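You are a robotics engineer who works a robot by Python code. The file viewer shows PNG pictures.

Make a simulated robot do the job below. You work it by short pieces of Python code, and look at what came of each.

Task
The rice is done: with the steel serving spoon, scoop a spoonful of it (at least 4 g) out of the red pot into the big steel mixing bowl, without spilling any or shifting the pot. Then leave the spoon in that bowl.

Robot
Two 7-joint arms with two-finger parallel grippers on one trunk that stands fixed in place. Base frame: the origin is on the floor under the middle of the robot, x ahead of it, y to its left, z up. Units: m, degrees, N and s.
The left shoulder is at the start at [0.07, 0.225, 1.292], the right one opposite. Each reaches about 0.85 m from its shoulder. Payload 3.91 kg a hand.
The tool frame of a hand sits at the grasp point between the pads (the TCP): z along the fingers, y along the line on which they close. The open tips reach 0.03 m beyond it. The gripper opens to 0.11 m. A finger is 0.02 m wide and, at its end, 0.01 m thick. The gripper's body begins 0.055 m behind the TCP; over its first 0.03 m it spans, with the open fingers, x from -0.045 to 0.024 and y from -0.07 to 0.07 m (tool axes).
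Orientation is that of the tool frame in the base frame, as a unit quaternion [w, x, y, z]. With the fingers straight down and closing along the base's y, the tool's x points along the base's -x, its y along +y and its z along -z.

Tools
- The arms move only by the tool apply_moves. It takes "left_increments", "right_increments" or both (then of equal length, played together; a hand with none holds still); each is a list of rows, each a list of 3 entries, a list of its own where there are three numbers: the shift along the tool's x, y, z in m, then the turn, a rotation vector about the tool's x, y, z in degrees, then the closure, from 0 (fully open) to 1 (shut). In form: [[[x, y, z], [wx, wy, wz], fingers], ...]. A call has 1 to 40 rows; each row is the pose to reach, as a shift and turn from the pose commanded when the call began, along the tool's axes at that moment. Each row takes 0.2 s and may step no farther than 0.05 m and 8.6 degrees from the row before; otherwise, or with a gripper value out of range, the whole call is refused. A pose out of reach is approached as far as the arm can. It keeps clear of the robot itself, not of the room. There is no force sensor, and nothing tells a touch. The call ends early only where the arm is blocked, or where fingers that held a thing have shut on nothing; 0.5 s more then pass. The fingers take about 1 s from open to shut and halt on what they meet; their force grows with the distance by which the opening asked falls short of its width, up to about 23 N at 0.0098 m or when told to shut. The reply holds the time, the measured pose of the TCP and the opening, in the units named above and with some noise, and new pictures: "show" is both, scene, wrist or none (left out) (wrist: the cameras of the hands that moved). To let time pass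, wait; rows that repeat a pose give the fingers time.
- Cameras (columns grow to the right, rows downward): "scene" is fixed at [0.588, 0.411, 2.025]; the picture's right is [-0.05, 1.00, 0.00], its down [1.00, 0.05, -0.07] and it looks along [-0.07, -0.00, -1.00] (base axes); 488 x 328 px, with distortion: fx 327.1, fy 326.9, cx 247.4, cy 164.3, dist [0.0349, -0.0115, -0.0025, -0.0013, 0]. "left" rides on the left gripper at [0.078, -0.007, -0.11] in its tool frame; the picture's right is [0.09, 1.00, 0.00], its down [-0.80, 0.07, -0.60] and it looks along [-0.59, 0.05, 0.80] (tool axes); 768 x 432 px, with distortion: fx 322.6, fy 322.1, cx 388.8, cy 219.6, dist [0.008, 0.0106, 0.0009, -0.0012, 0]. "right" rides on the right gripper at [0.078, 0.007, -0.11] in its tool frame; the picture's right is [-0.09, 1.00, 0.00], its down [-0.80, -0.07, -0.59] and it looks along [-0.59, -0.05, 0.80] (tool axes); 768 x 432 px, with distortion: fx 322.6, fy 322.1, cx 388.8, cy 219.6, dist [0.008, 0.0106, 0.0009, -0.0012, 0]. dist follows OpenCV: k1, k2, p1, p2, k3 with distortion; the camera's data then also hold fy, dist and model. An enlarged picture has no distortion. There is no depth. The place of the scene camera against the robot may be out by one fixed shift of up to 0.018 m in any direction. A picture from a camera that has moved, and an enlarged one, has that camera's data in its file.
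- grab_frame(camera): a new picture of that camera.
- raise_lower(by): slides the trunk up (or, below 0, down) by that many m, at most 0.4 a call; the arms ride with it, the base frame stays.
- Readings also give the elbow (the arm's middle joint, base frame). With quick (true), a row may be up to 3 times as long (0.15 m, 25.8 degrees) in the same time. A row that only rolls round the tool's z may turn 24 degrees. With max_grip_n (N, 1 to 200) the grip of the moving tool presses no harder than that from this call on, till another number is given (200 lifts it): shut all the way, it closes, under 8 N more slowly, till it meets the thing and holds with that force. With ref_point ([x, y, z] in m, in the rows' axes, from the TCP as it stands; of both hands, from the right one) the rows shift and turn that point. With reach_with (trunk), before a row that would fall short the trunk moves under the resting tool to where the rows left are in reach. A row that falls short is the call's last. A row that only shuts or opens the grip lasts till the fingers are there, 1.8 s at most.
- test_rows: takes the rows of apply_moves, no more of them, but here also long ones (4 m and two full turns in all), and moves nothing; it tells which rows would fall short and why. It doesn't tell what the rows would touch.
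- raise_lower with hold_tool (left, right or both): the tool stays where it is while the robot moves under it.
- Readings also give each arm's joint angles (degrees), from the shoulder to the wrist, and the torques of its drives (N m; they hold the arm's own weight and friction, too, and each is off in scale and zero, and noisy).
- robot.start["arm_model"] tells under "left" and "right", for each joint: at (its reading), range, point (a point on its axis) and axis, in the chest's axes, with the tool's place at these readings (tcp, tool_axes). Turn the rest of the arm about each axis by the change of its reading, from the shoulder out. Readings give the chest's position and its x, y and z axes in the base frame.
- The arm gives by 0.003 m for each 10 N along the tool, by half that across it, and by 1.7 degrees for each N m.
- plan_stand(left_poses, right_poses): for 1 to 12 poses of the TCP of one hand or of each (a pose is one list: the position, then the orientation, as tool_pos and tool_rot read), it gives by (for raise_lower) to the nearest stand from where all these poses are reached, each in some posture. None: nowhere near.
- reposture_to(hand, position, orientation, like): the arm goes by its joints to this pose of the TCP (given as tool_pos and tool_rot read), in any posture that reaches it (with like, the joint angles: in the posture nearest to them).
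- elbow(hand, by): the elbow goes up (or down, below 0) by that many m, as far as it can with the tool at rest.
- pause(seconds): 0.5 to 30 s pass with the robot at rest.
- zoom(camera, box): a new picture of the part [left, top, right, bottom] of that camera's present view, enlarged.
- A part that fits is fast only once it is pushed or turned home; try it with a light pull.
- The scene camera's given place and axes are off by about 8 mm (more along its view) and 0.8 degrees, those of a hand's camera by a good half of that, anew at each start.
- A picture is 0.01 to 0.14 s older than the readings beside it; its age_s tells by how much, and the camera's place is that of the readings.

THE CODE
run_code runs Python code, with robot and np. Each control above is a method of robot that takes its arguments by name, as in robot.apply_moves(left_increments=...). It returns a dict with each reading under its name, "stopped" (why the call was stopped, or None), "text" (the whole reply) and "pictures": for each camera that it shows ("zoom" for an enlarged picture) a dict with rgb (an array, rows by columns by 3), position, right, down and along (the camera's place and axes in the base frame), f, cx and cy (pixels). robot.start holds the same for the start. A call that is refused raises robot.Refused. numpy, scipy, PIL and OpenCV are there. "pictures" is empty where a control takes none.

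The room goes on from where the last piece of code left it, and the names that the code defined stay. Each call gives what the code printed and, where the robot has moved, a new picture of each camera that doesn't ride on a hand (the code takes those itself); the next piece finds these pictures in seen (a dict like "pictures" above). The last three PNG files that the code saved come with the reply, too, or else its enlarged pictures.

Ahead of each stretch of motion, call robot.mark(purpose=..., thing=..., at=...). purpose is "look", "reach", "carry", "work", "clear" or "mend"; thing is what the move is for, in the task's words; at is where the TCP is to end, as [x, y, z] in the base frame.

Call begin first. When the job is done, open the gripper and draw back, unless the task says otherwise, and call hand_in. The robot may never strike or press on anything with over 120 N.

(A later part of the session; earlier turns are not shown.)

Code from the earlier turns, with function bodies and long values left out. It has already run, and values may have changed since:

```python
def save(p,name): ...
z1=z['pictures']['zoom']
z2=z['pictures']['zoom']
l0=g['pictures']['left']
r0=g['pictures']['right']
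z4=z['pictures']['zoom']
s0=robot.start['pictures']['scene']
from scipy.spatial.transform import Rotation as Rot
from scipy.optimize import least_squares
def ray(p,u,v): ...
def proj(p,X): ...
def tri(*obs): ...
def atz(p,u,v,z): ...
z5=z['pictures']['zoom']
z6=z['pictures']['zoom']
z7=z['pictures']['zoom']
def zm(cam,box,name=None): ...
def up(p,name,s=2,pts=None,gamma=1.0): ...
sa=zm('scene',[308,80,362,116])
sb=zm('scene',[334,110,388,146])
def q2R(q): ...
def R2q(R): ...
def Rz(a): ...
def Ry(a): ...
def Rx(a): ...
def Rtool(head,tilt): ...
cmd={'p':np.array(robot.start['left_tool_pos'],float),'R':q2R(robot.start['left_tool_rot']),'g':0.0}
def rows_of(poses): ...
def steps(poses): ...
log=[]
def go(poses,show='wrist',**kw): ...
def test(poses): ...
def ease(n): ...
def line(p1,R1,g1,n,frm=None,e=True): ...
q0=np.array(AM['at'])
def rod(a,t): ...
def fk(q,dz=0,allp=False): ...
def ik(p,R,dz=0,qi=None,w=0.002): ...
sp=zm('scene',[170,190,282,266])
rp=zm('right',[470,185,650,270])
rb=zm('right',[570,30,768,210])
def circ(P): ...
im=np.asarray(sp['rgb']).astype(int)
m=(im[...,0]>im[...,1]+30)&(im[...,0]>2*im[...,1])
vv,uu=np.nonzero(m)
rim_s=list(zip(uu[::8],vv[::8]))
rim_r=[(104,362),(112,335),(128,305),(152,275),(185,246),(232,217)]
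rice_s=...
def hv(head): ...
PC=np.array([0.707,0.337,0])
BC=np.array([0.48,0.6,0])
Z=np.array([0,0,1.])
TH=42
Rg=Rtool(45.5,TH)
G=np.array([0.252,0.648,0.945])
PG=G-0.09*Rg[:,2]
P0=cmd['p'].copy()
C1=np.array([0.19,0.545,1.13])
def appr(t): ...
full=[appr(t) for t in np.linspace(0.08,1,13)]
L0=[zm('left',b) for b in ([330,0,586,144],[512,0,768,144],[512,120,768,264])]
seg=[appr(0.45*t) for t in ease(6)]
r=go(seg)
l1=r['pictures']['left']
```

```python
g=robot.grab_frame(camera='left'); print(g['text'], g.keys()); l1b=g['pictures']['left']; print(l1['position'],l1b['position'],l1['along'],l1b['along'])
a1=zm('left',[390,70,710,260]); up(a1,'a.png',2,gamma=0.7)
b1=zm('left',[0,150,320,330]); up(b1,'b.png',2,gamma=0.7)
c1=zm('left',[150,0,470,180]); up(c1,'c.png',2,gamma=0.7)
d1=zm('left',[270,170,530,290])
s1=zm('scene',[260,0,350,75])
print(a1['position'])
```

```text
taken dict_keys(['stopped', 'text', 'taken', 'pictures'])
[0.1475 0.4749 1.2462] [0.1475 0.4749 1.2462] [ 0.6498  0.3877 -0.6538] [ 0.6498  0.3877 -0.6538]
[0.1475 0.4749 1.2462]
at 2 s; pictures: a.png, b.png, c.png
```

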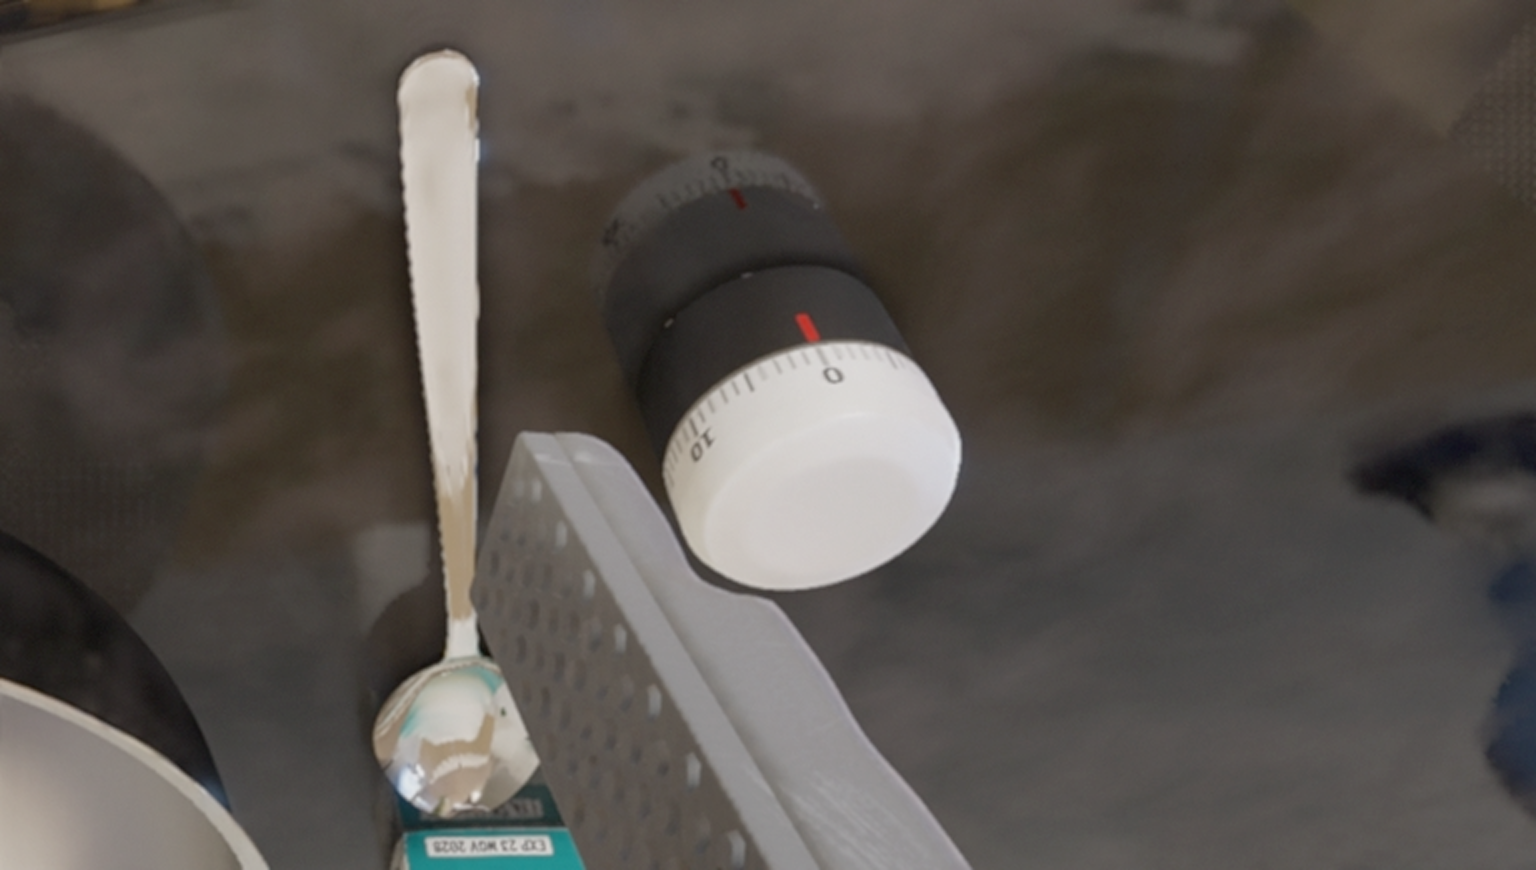

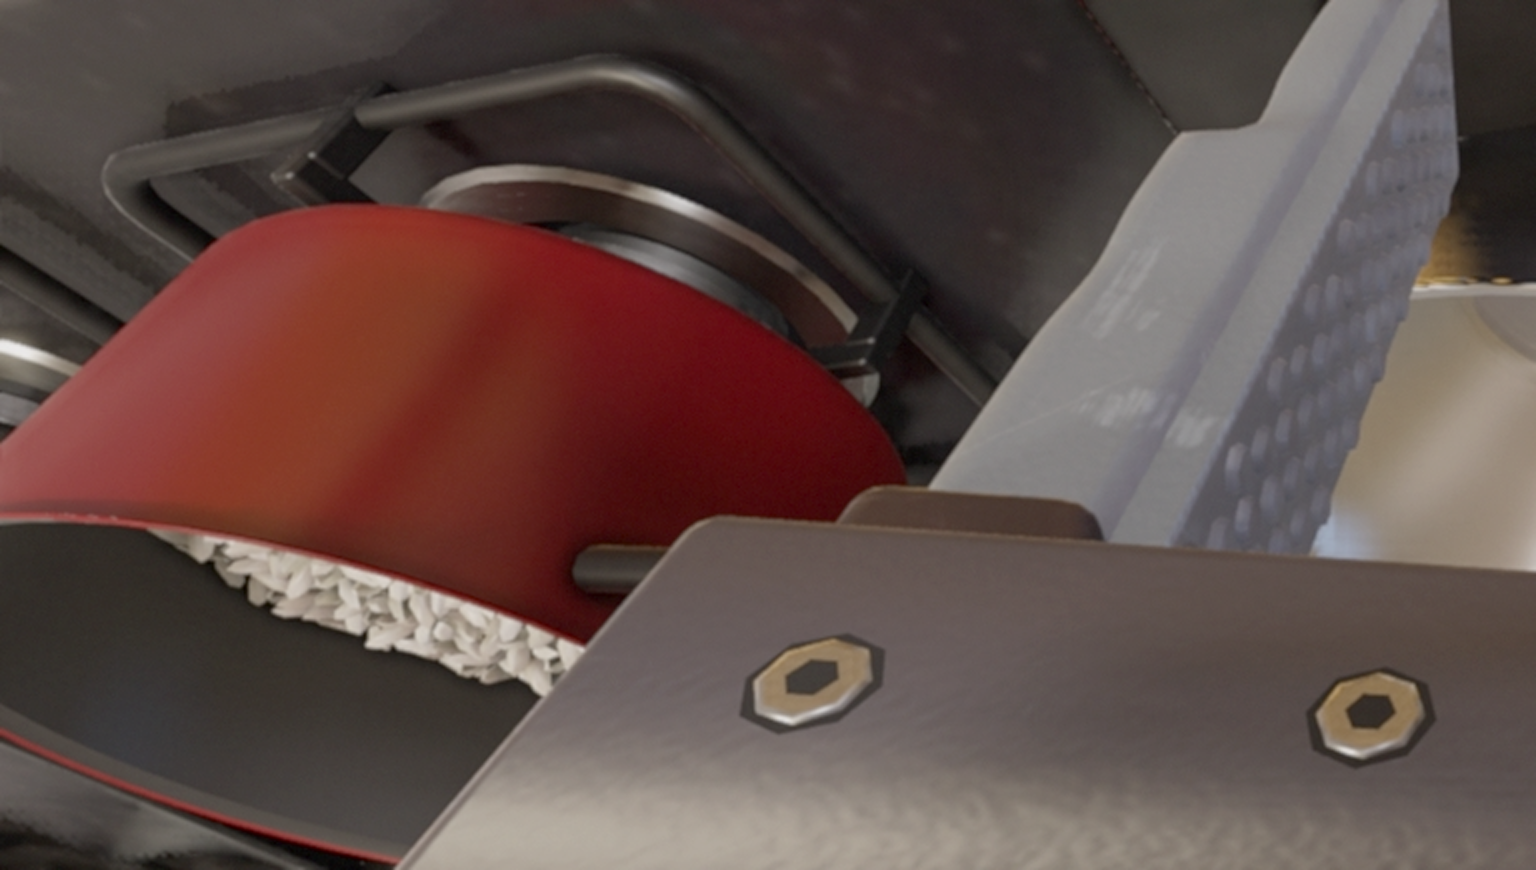

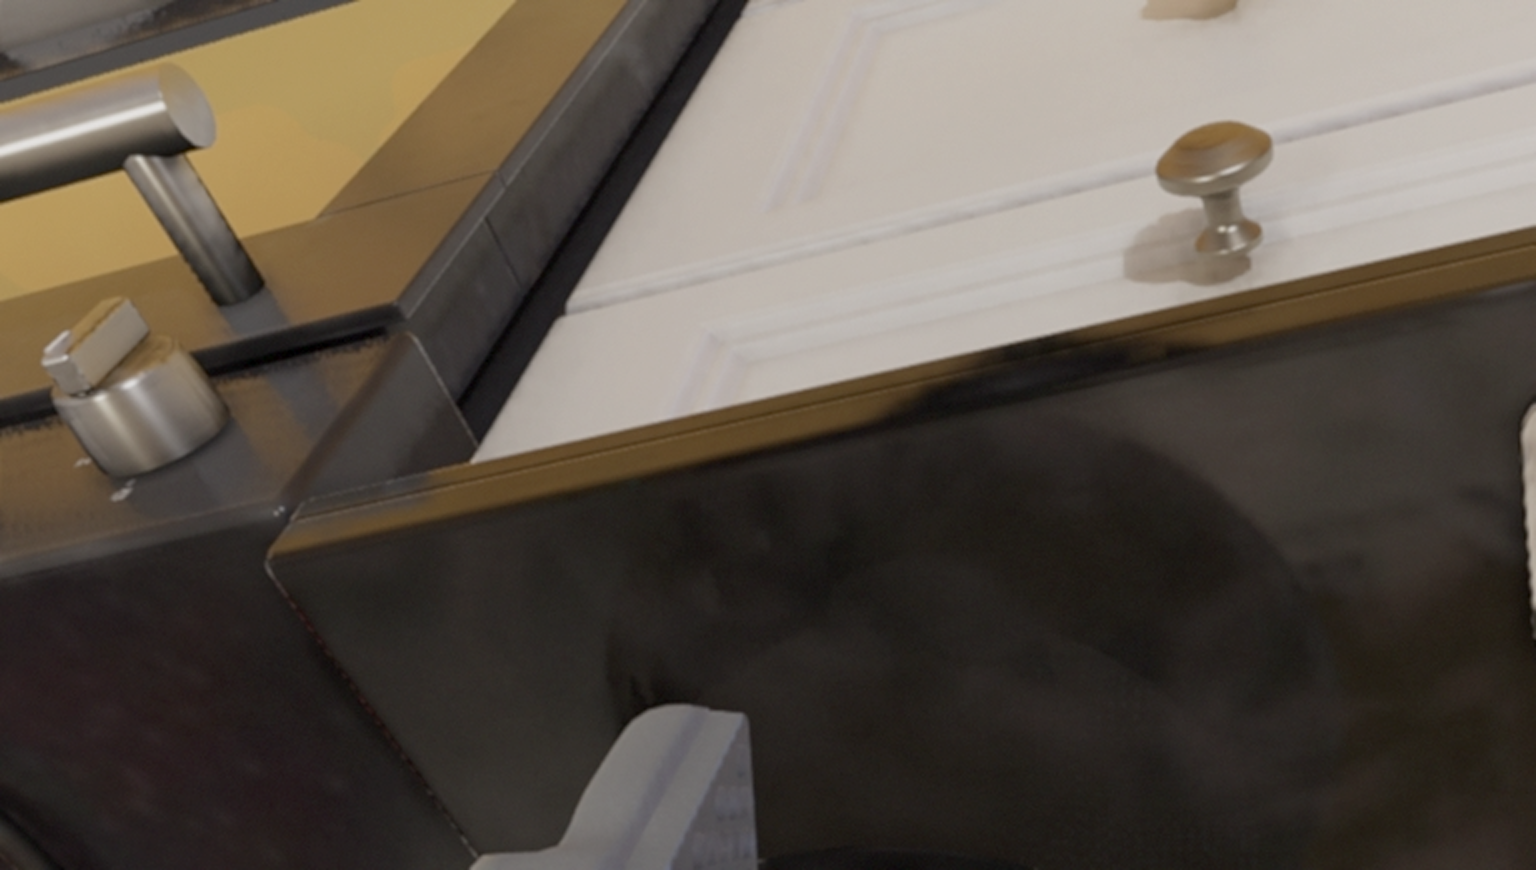

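```python
def h2(p,U,V,s=2): return (p,(U+.5)/s-.5,(V+.5)/s-.5)
up(L0[0],'a.png',2,gamma=0.7);up(L0[1],'b.png',2,gamma=0.7);up(L0[2],'c.png',2,gamma=0.7)
print('neck',tri(h2(a1,462,655),(z4,395,288)))
print('corner',tri(h2(c1,270,562),(z5,54,68)),tri(h2(c1,270,562),(rb,324,107)))
print('10',tri(h2(a1,703,447),(z4,474,70)))
print('end',tri(h2(a1,440,51),h2(sa,146,93)))
```

```text
neck (array([0.3771, 0.7681, 0.929 ]), [0.0004, 0.0004])
corner (array([0.4413, 0.3997, 0.9088]), [0.0019, 0.0019]) (array([0.4437, 0.3956, 0.9028]), [0.002, 0.002])
10 (array([0.2687, 0.7397, 0.9541]), [0.0001, 0.0001])
end (array([0.2325, 0.6245, 0.9354]), [0.0028, 0.0028])
at 2 s; pictures: a.png, b.png, c.png
```

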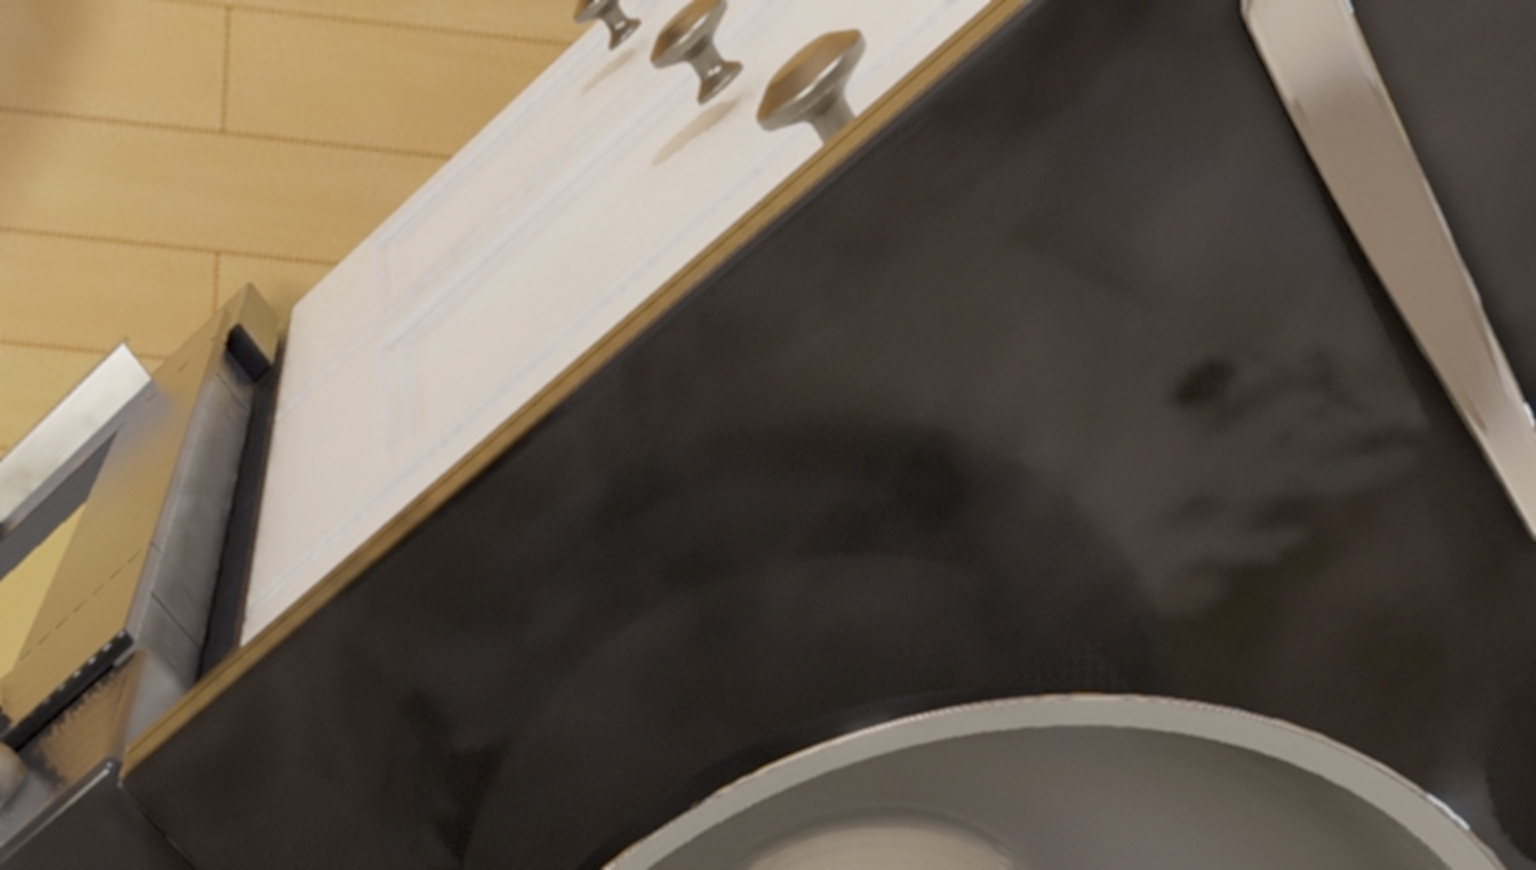

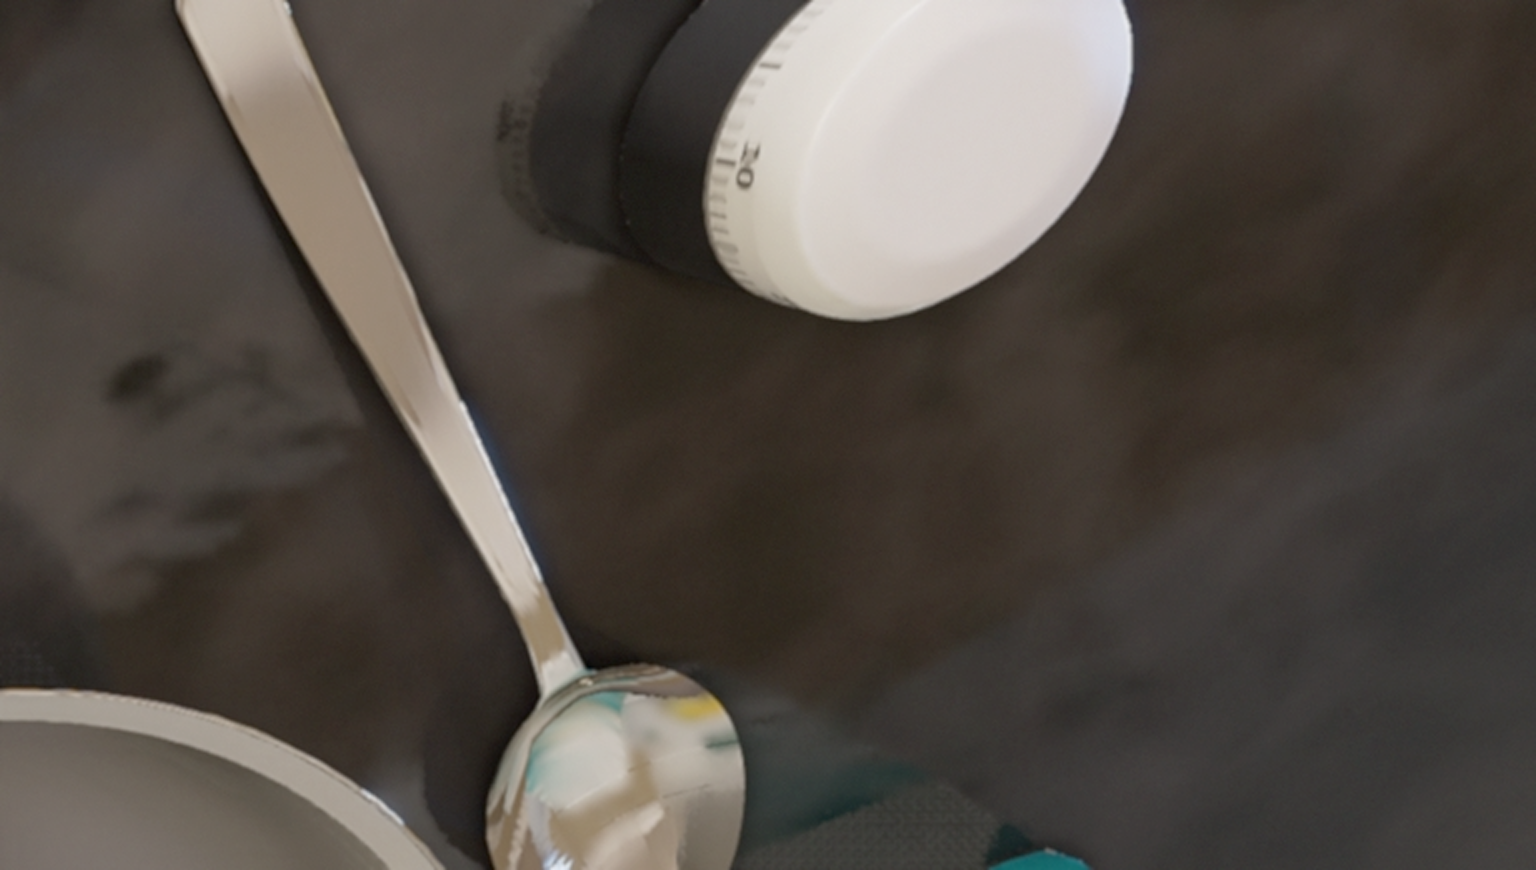

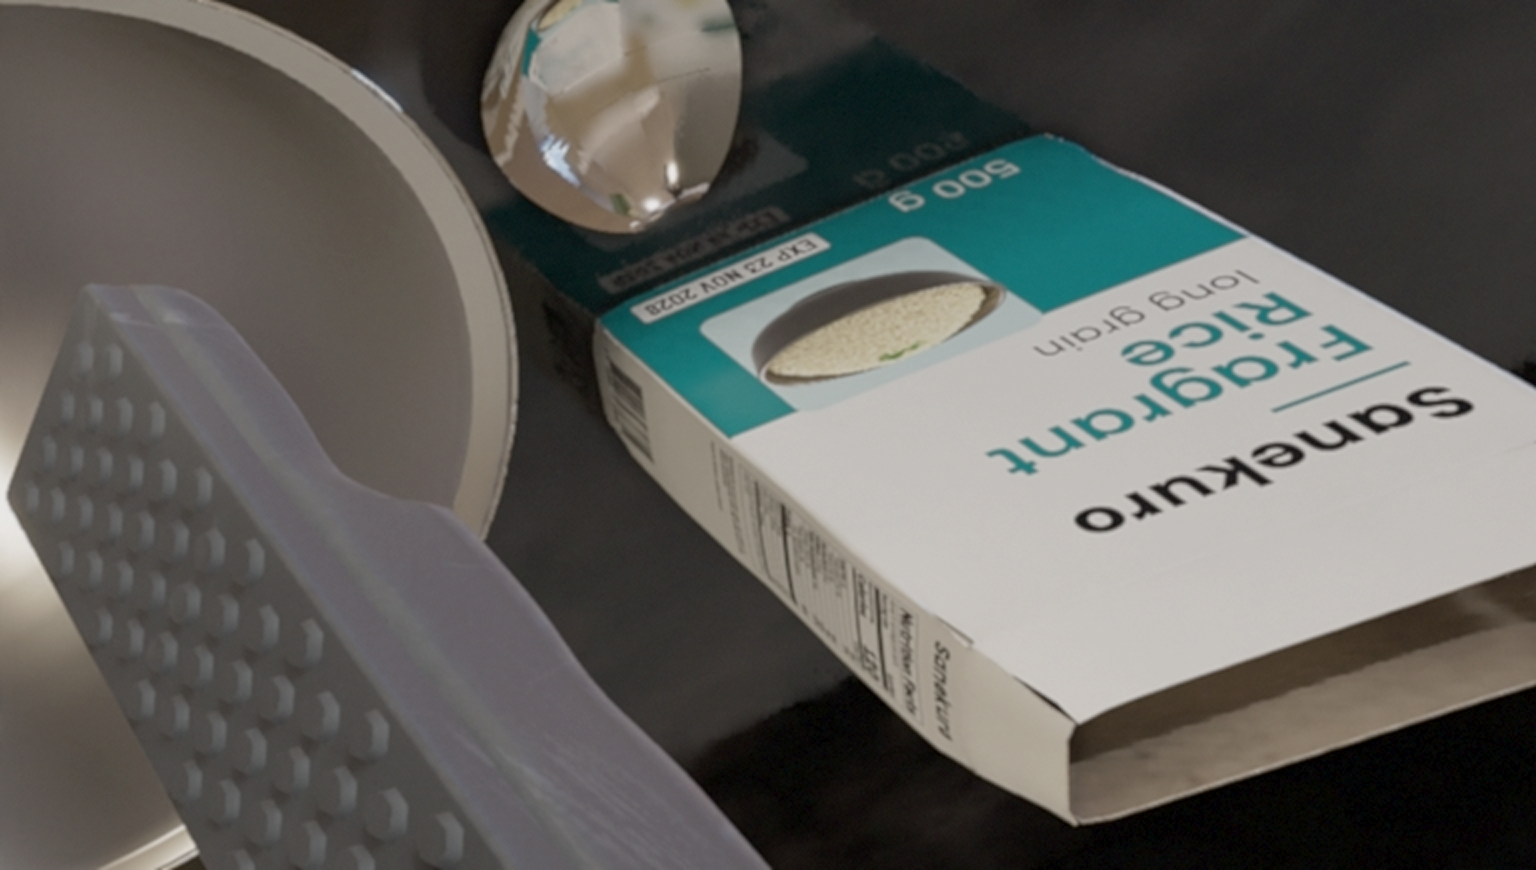

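```python
E=atz(*h2(a1,440,51),0.915);N=tri(h2(a1,462,655),(z4,395,288))[0]
hd=np.degrees(np.arctan2(*(N-E)[[1,0]]));print(E,N,hd)
print('label',tri(h2(a1,427,838),h2(L0[2],632,310)),tri(h2(a1,551,836),h2(L0[2],815,234)))
Rg=Rtool(hd,TH)
corner=E+0.045*hv(hd);corner[2]=0.913
G=corner-Rg@np.array([0.01,0,0.03]);print(G)
PG=G-0.04*Rg[:,2]+0.035*Z;print(PG)
seg=line(PG,Rg,0.55,7);print(steps(seg));test(seg)
robot.mark(purpose='reach',thing='steel serving spoon',at=G.tolist())
r=go(seg); l2=r['pictures']['left']; save(l2,'l2.png')
```

```text
[0.239  0.6313 0.915 ] [0.3771 0.7681 0.929 ] 44.746554857078614
label (array([0.4745, 0.8468, 0.9125]), [0.0001, 0.0001]) (array([0.4479, 0.886 , 0.9119]), [0.0002, 0.0002])
[0.262  0.6541 0.942 ]
[0.243  0.6352 1.0067]
[np.float64(0.03238942205752188), np.float64(6.082705781317541)]
every row is in reach
stopped None clock 4.9 pos [0.2417 0.6354 1.0084] err [-0.0013  0.0002  0.0017] rot err [-0.0325  0.2742  0.0856] open 0.0501
 q [72.4, 137.3, -104.5, 122.1, -21.5, -19.8, 109.1] tau [-2.32, 4.43, 8.03, -0.75, 1.14, -0.27, 0.11] elbow [-0.1299, 0.4434, 1.3499] chest [0.0023, 0.0025, 1.2921]
at 5 s; pictures: scene, l2.png
```

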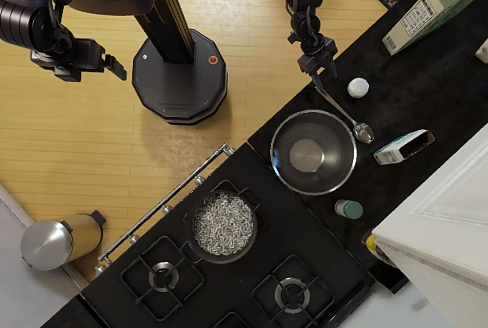

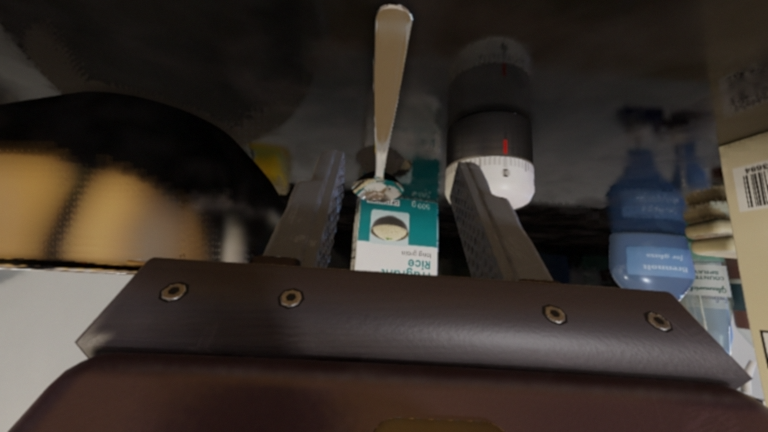

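```python
a2=zm('left',[300,0,556,144]); up(a2,'a.png',2,gamma=0.6)
b2=zm('left',[300,130,556,274]); up(b2,'b.png',2,gamma=0.6)
s2=zm('scene',[290,55,371,109]); up(s2,'c.png',2,gamma=0.6)
c2=zm('left',[0,80,340,290])
```

```text
at 5 s; pictures: a.png, b.png, c.png
```

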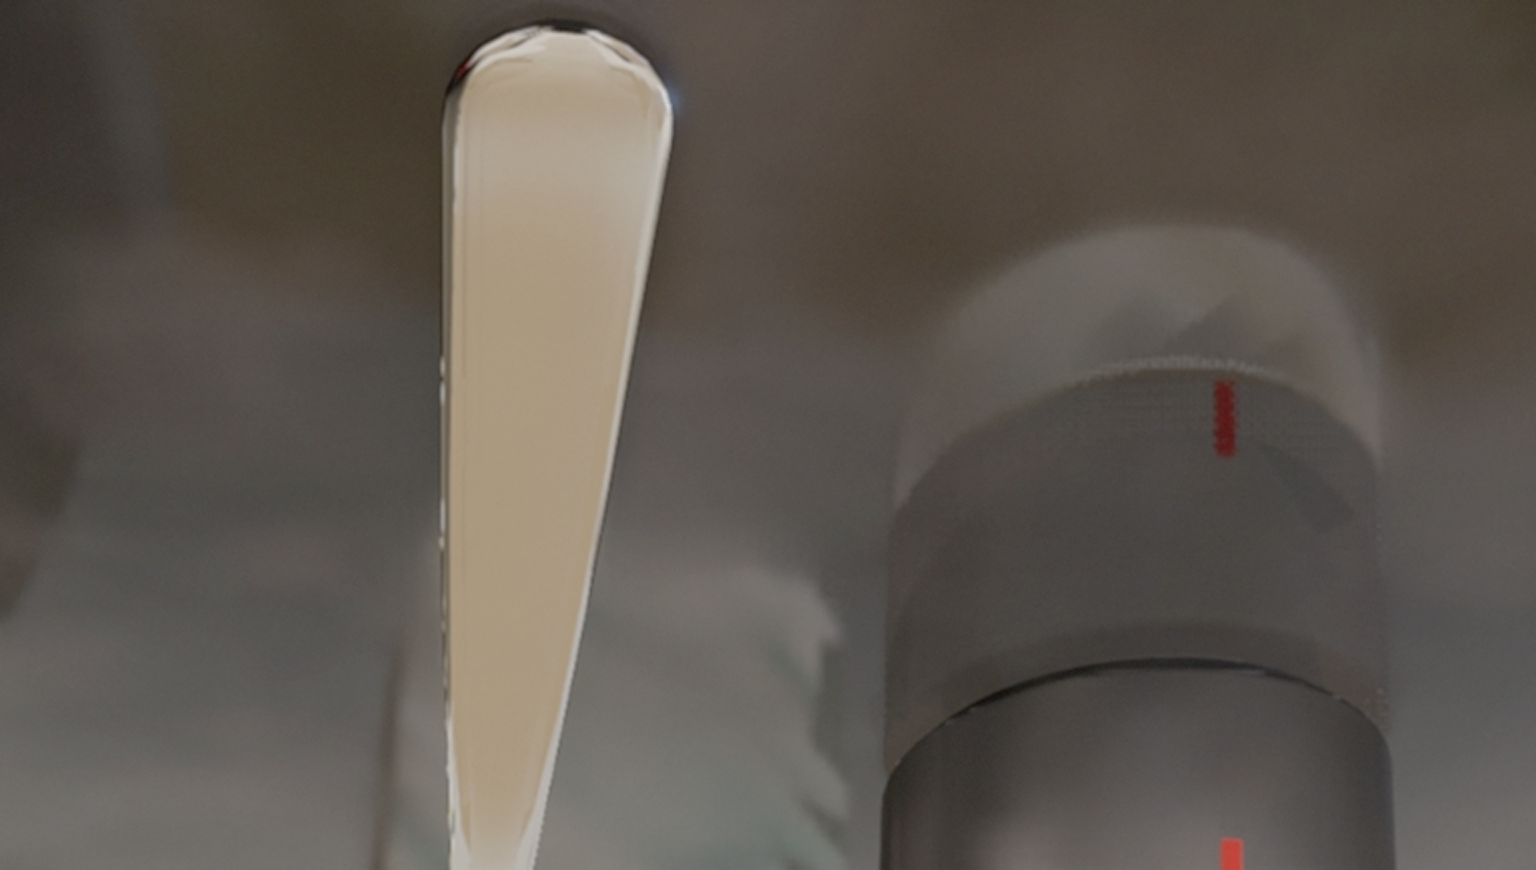

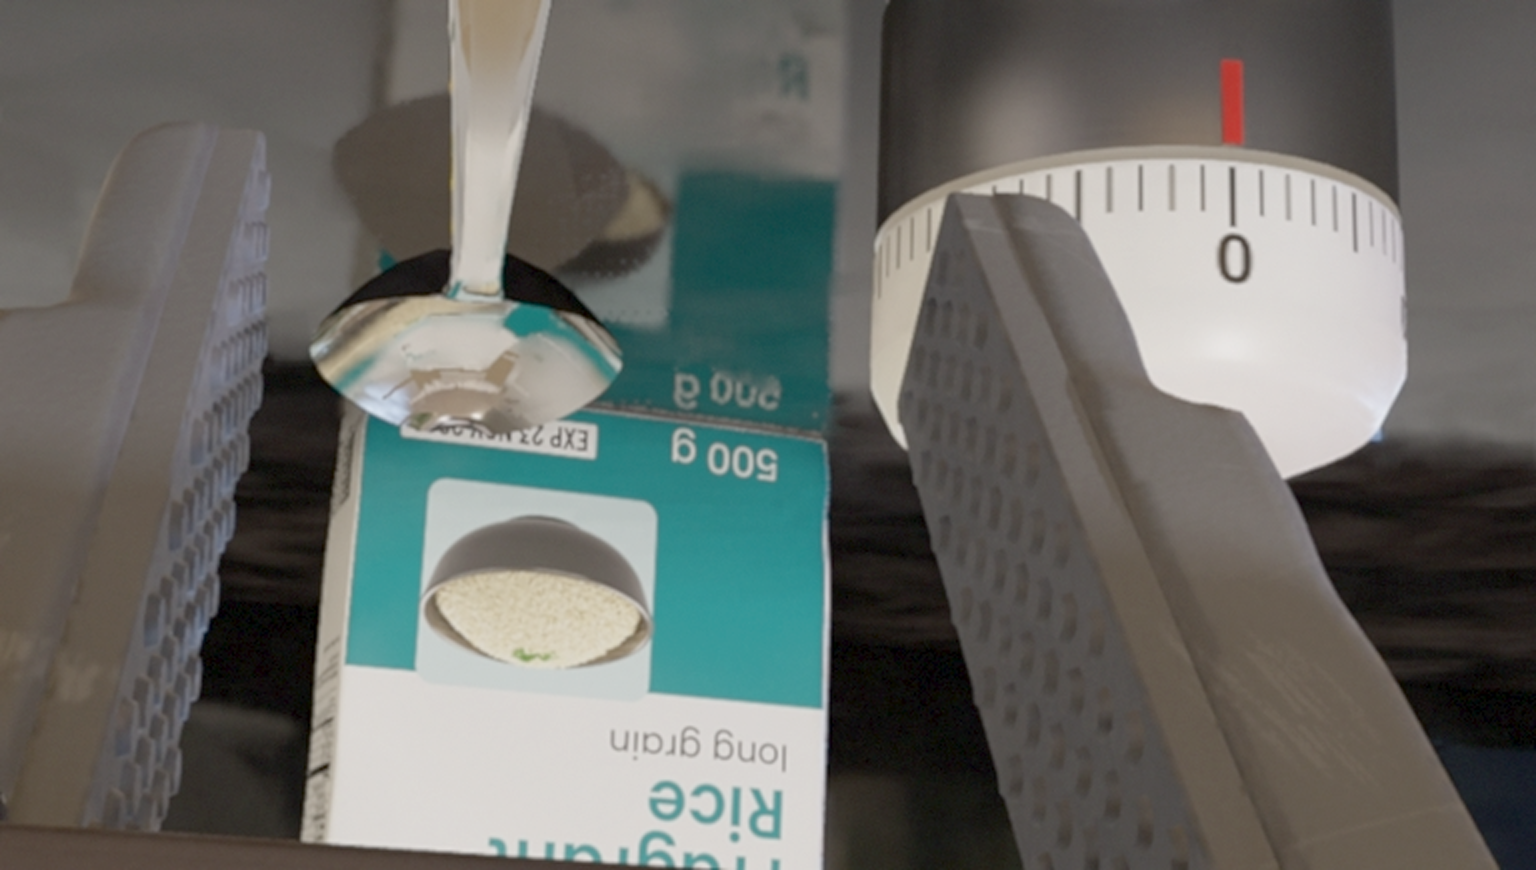

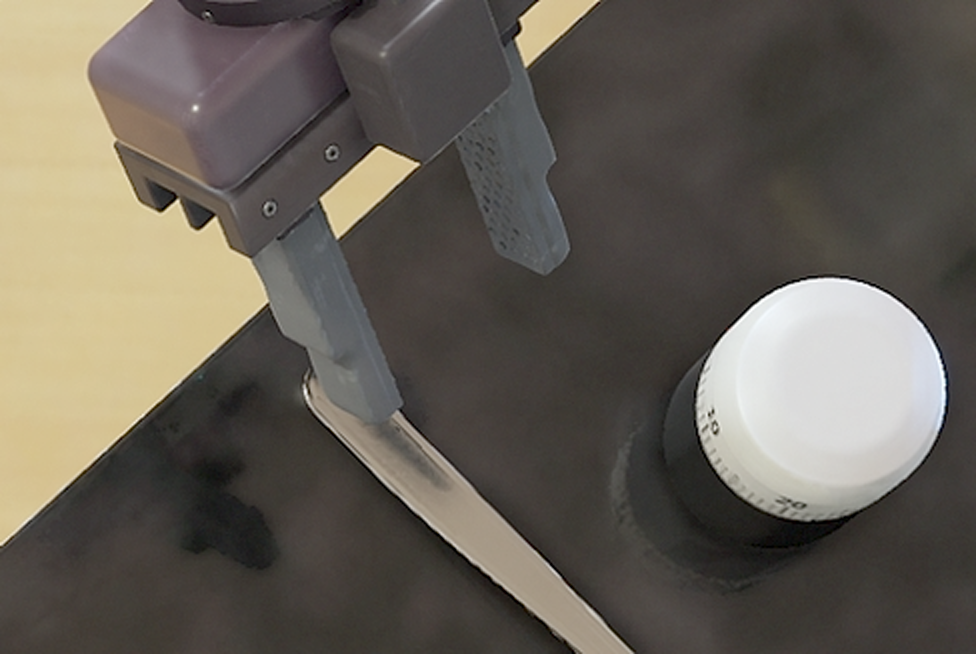

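```python
def pose_of(r,h='left'): return np.array(r[h+'_tool_pos'],float),q2R(r[h+'_tool_rot'])
views=[pose_of(robot.start),pose_of(log[0]),pose_of(log[1])]; vcam=[l0,l1,l2]
def camR(p):
    M=np.array([p['right'],p['down'],p['along']]).T;U,_,Vt=np.linalg.svd(M);return U@Vt
for (p,R),c in zip(views,vcam): print(R.T@(c['position']-p),Rot.from_matrix(R.T@camR(c)).as_rotvec(degrees=True))
mt=np.mean([R.T@(c['position']-p) for (p,R),c in zip(views,vcam)],0); mR=Rot.from_matrix([R.T@camR(c) for (p,R),c in zip(views,vcam)]).mean().as_matrix()
def vid(p):
    if p['position'][2]>2: return 'S'
    if np.linalg.norm(p['position']-r0['position'])<0.01: return 'R'
    return int(np.argmin([np.linalg.norm(p['position']-c['position']) for c in vcam]))
def nrm(o):
    _,d=ray(*o);c=camR(o[0]).T@d;return c/np.linalg.norm(c)
PTS={
'red':([h2(a1,803,315),h2(b2,1231,60)],1),
'zero':([h2(a1,833,375),h2(b2,1235,258)],1),
't5':([h2(a1,753,391),h2(L0[1],780,67)],1),
'ten':([h2(a1,698,453),h2(L0[1],745,178),h2(s2,714,429),h2(sa,744,191)],1),
'lab1':([h2(a1,427,838),h2(L0[2],632,310)],1),
'lab2':([h2(a1,551,836),h2(L0[2],815,234),h2(b2,598,425)],1),
'lab3':([h2(a1,552,855),h2(L0[2],831,247),h2(b2,596,459)],1),
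'lab4':([h2(a1,427,857),h2(L0[2],645,324),h2(b2,402,436)],1),
'g':([h2(L0[2],905,201),h2(b2,683,448)],1),
'boxc':([h2(L0[2],1047,135),h2(b2,824,440)],2),
'teal1':([h2(L0[2],732,436),h2(b2,346,664)],1),
'teal2':([h2(L0[2],1243,239),h2(b2,822,708)],1),
'neckL':([h2(a1,444,659),h2(L0[1],540,700),h2(b2,443,294),h2(sb,364,275)],1.5),
'neckR':([h2(a1,480,657),h2(L0[1],586,671),h2(b2,503,298),h2(sb,408,237)],1.5),
'ccorner':([h2(c1,270,562),h2(L0[0],122,783),(rb,322,105),(z1,37,175)],3),
'end':([h2(a1,442,51),h2(a2,565,29),h2(sa,146,93)],2.5),
'scorner':([h2(c1,280,512),h2(L0[0],110,765),(rb,310,98)],3),
'triv1':([h2(b1,630,74),(z6,352,110),(z2,245,31)],5),
'triv2':([h2(b1,118,175),(z6,123,290),(z7,83,215),(z2,121,146)],5),
'prong':([h2(b1,296,167),(z6,208,226),(z7,218,125)],3),
'bb':([(z1,186,215),(z5,335,152)],4),
}
REFL=[('red',h2(a1,741,207)),('red',h2(a2,1226,457)),('zero',h2(a1,720,164)),('g',h2(b2,685,392)),('g',h2(L0[2],870,181))]
FING=[(h2(L0[2],84,288),1,1,.1099),(h2(L0[2],7,495),-1,1,.1099),((l0,276,145),1,-1,.1099),(h2(a1,520,433),1,1,.0828),(h2(a1,470,600),-1,1,.0828),(h2(c1,746,714),1,-1,.0828),(h2(b1,1459,170),-1,-1,.0828),
(h2(b2,948,194),1,1,.0501),(h2(b2,897,405),-1,1,.0501),(h2(b2,263,131),1,-1,.0501),(h2(b2,268,340),-1,-1,.0501)]
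SF=[(h2(s2,543,274),-1,1,.0501,2),(h2(s2,497,251),1,1,.0501,2)]
def bundle(fs=0.001):
    names=list(PTS);nv=len(views);X0=np.array([tri(*PTS[n][0])[0] for n in names])
    O=[(i,vid(o[0]),nrm(o),PTS[n][1]) for i,n in enumerate(names) for o in PTS[n][0]]
    RO=[(names.index(n),vid(o[0]),nrm(o)) for n,o in REFL]
    FO=[(nrm(o),sx,sy,w) for o,sx,sy,w in FING];SO=[(nrm(o),sx,sy,w,k) for o,sx,sy,w,k in SF]
    rv=lambda v:Rot.from_rotvec(v).as_matrix()
    def un(x):
        C={'S':(s0['position']+x[6:9],camR(s0)@rv(x[9:12])),'R':(r0['position']+x[12:15],camR(r0)@rv(x[15:18]))}
        t,M=mt+x[:3],mR@rv(x[3:6])
        for k,(p,R) in enumerate(views):
            e=x[22+6*k:28+6*k];R2=R@rv(e[3:]);C[k]=(p+e[:3]+R2@t,R2@M)
        return C,t,M,x[22+6*nv:].reshape(-1,3)
    def er(C,X,n):
        c=C[1].T@(X-C[0]);return c/np.linalg.norm(c)-n
    def f(x):
        C,t,M,X=un(x);r=[]
        for i,v,n,s in O: r+=list(er(C[v],X[i],n)/(s*(0.0005 if v=='S' else 0.001)))
        for i,v,n in RO: Y=X[i].copy();Y[2]=2*x[18]-Y[2];r+=list(er(C[v],Y,n)/0.003)
        fp=lambda sx,sy,w:np.array([sx*(0.01+x[19]),sy*(w/2+x[20]),0.03+x[21]])
        for n,sx,sy,w in FO: r+=list(er((t,M),fp(sx,sy,w),n)/0.003)
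        for n,sx,sy,w,k in SO: r+=list(er(C['S'],views[k][0]+views[k][1]@fp(sx,sy,w),n)/0.001)
        r+=list(x[:3]/0.003)+list(x[3:6]/0.005)+list(x[6:9]/0.01)+list(x[9:12]/0.01)+list(x[12:15]/0.003)+list(x[15:18]/0.005)+[x[19]/0.001,x[20]/0.001,x[21]/fs]
        for k in range(nv): r+=list(x[22+6*k:25+6*k]/0.0005)+list(x[25+6*k:28+6*k]/0.0015)
        return np.array(r)
    x0=np.r_[np.zeros(18),0.91,np.zeros(3+6*nv),X0.ravel()]
    s=least_squares(f,x0,x_scale=0.001,loss='soft_l1');C,t,M,X=un(s.x)
    sd=np.sqrt(np.diag(np.linalg.inv(s.jac.T@s.jac)))
    print('cost',s.cost,len(s.fun),'mount',s.x[:3],np.degrees(s.x[3:6]),'scene',s.x[6:9],np.degrees(s.x[9:12]),'counter',s.x[18],sd[18],'fing',s.x[19:22])
    return C,t,M,dict(zip(names,X)),s.x[18]
CAM,ct,cM,XP,ZC=bundle()
for n in XP: print(n,XP[n])
```

```text
[ 0.0772 -0.0085 -0.1103] [-29.5425 -26.9802  81.9089]
[ 0.0763 -0.007  -0.1112] [-29.5466 -26.911   81.9415]
[ 0.078  -0.008  -0.1101] [-29.4687 -27.1175  81.8266]
cost 20.187538762698193 270 mount [-0.0049 -0.0038  0.0056] [ 0.0977  0.1818 -0.4991] scene [ 0.013  -0.0009  0.0021] [-0.2881 -0.2041  0.1189] counter 0.9148671936873858 0.0013845209021283217 fing [-0.0005  0.0009 -0.0008]
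red [0.2386 0.733  0.9386]
zero [0.2387 0.7334 0.9612]
t5 [0.2538 0.7276 0.955 ]
ten [0.2717 0.7281 0.9595]
lab1 [0.4689 0.8344 0.9174]
lab2 [0.442  0.8704 0.9182]
lab3 [0.4421 0.8697 0.9265]
lab4 [0.4686 0.8328 0.9266]
g [0.4295 0.8859 0.9215]
boxc [0.4115 0.9179 0.9142]
teal1 [0.4722 0.8256 0.9795]
teal2 [0.4094 0.9167 0.9788]
neckL [0.3809 0.7557 0.9322]
neckR [0.3737 0.7633 0.9322]
ccorner [0.4439 0.3987 0.9104]
end [0.2443 0.6257 0.9169]
scorner [0.4441 0.3945 0.8935]
triv1 [0.5854 0.3298 0.9031]
triv2 [0.7224 0.1953 0.9016]
prong [0.6463 0.2604 0.9289]
bb [0.488  0.6053 0.9068]
at 5 s; pictures: none, as the robot has not moved
```

```python
def setcam(p,pos,R):
    q=dict(p);q.update(position=pos,right=R[:,0],down=R[:,1],along=R[:,2]);return q
def fix(p): return setcam(p,*CAM[vid(p)])
def fixL(p):
    Rt=camR(p)@mR.T;pt=p['position']-Rt@mt
    return setcam(p,pt+Rt@ct,Rt@cM)
E=XP['end'];N=(XP['neckL']+XP['neckR'])/2;hd=np.degrees(np.arctan2(*(N-E)[[1,0]]));print(hd)
d=hv(hd);nn=np.cross(Z,d)
from scipy.ndimage import map_coordinates,gaussian_filter1d
def edges(p,s,z):
    ys=np.linspace(-0.022,0.022,221);P=np.array([[E[0],E[1],z]])+s*d+ys[:,None]*nn
    uv=proj(p,P);g=np.asarray(p['rgb']).astype(float).mean(2)
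    v=map_coordinates(g,[uv[:,1],uv[:,0]],order=1,cval=np.nan)
    if np.isnan(v).any(): return None
    bg=max(np.median(v[:15]),np.median(v[-15:]));th=bg+0.4*(np.percentile(v,90)-bg);ii=np.nonzero(v>th)[0]
    return (ys[ii[0]]+ys[ii[-1]])/2,ys[ii[-1]]-ys[ii[0]]
for s in np.arange(0.01,0.19,0.01):
    out=[]
    for p in (sa,sb,L0[1],a1):
        p=fix(p);z=0.925;e=None
        for it in range(4):
            e=edges(p,s,z)
            if e is None: break
            c=p['position']-E; z+= -e[0]*c[2]/(c@nn)
            z=np.clip(z,0.89,0.96)
        out.append('      --      ' if e is None else 'h %5.1f w %4.1f'%((z-ZC)*1e3,e[1]*1e3))
    print(round(s,3),out)
```

```text
45.161480662744175
0.01 ['h   0.8 w 17.6', '      --      ', '      --      ', 'h  -1.7 w 18.0']
0.02 ['h   0.5 w 17.6', '      --      ', '      --      ', 'h  -3.9 w 16.8']
0.03 ['h   0.8 w 17.2', '      --      ', '      --      ', 'h  -0.9 w 18.0']
0.04 ['h   1.6 w 16.8', '      --      ', 'h   0.6 w 16.6', 'h  -2.4 w 16.8']
0.05 ['h   2.7 w 16.6', '      --      ', 'h   1.6 w 16.0', 'h  -1.7 w 16.4']
0.06 ['h   3.6 w 16.0', '      --      ', 'h   3.1 w 15.6', 'h  -0.9 w 15.6']
0.07 ['h   5.2 w 15.2', '      --      ', 'h   5.2 w 14.8', 'h   2.8 w 15.6']
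0.08 ['h   7.4 w 14.2', '      --      ', 'h   6.6 w 14.0', 'h   2.8 w 14.4']
0.09 ['h   9.0 w 13.2', '      --      ', 'h   8.0 w 12.8', 'h   5.0 w 13.2']
0.1 ['h  10.4 w 11.6', '      --      ', 'h  10.1 w 11.8', 'h   6.4 w 12.4']
0.11 ['h  12.3 w 10.8', '      --      ', 'h  11.5 w 10.8', 'h   8.7 w 10.2']
0.12 ['h  13.4 w  9.6', '      --      ', 'h  14.0 w 10.4', 'h  13.8 w  9.8']
0.13 ['      --      ', '      --      ', 'h  15.8 w  9.8', 'h   9.0 w  5.8']
0.14 ['      --      ', '      --      ', 'h  16.9 w  9.2', 'h  14.6 w  9.2']
0.15 ['      --      ', 'h -24.1 w 38.6', 'h  18.6 w  8.4', 'h  14.6 w  8.2']
0.16 ['      --      ', 'h -23.5 w 37.8', 'h  19.3 w  7.4', 'h  11.6 w  7.6']
0.17 ['      --      ', 'h -22.7 w 38.4', 'h  19.7 w  8.0', 'h  13.8 w  7.2']
0.18 ['      --      ', 'h  18.9 w  8.0', 'h  19.0 w  8.8', 'h  17.5 w  8.8']
at 5 s; pictures: none, as the robot has not moved
```

```python
def F(o): return (fix(o[0]),o[1],o[2])
def sp_co(X): return np.array([(X-E)@d,(X-E)@nn,X[2]-ZC])
T,e=tri(F(h2(b2,460,428)),F(h2(L0[2],675,212)),F(h2(sb,697,575)),F(h2(a1,455,815)));print('tip',T,e,sp_co(T))
ths=np.linspace(0,2*np.pi,60)
def rimpts(x): return np.array([[E[0],E[1],ZC]])+np.outer(x[0]+x[1]*np.cos(ths),d)+np.outer(x[2]*np.sin(ths),nn)+np.outer(x[3]+x[4]*x[1]*np.cos(ths),Z)
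xs=[(0.189+sp_co(T)[0])/2+0.001,(sp_co(T)[0]-0.189)/2+0.001,0.028,(0.0175+sp_co(T)[2])/2,(sp_co(T)[2]-0.0175)/0.08];print(xs)
up(sb,'a.png',2,proj(fix(sb),rimpts(xs)));up(b2,'b.png',2,proj(fix(b2),rimpts(xs)))
Rg=Rtool(hd,TH);SG=0.088
corner=E+SG*d;corner[2]=ZC+0.005
G=corner-Rg@np.array([0.01,0,0.03]);print(G)
seg=line(G-[-0.001,0,0.0005],Rg,0.66,6);print(steps(seg));test(seg)
robot.mark(purpose='reach',thing='steel serving spoon',at=(G-0.004*Z).tolist())
r=go(seg); l3=r['pictures']['left']
a3=zm('left',[250,70,560,250]); up(a3,'c.png',2,gamma=0.6)
```

```text
tip [0.4352 0.8169 0.9336] [0.0007, 0.0018, 0.0011, 0.0032] [ 0.2701 -0.0006  0.0187]
[np.float64(0.23056078827424661), np.float64(0.04156078827424661), 0.028, np.float64(0.018100008857739124), np.float64(0.015000221443478047)]
[0.2974 0.6792 0.9489]
[np.float64(0.018677865292547245), np.float64(0.08452192337631774)]
every row is in reach
stopped None clock 7.2 pos [0.2952 0.6794 0.948 ] err [-0.0032  0.0002 -0.0004] rot err [-0.0773 -0.0914  0.197 ] open 0.037
 q [77.3, 120.0, -113.4, 105.4, -16.1, -20.7, 110.0] tau [-0.09, 4.34, 8.01, -0.62, 1.32, -0.15, 0.03] elbow [-0.0627, 0.4932, 1.3137] chest [0.0021, 0.0032, 1.2915]
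at 7 s; pictures: scene, a.png, b.png, c.png
```

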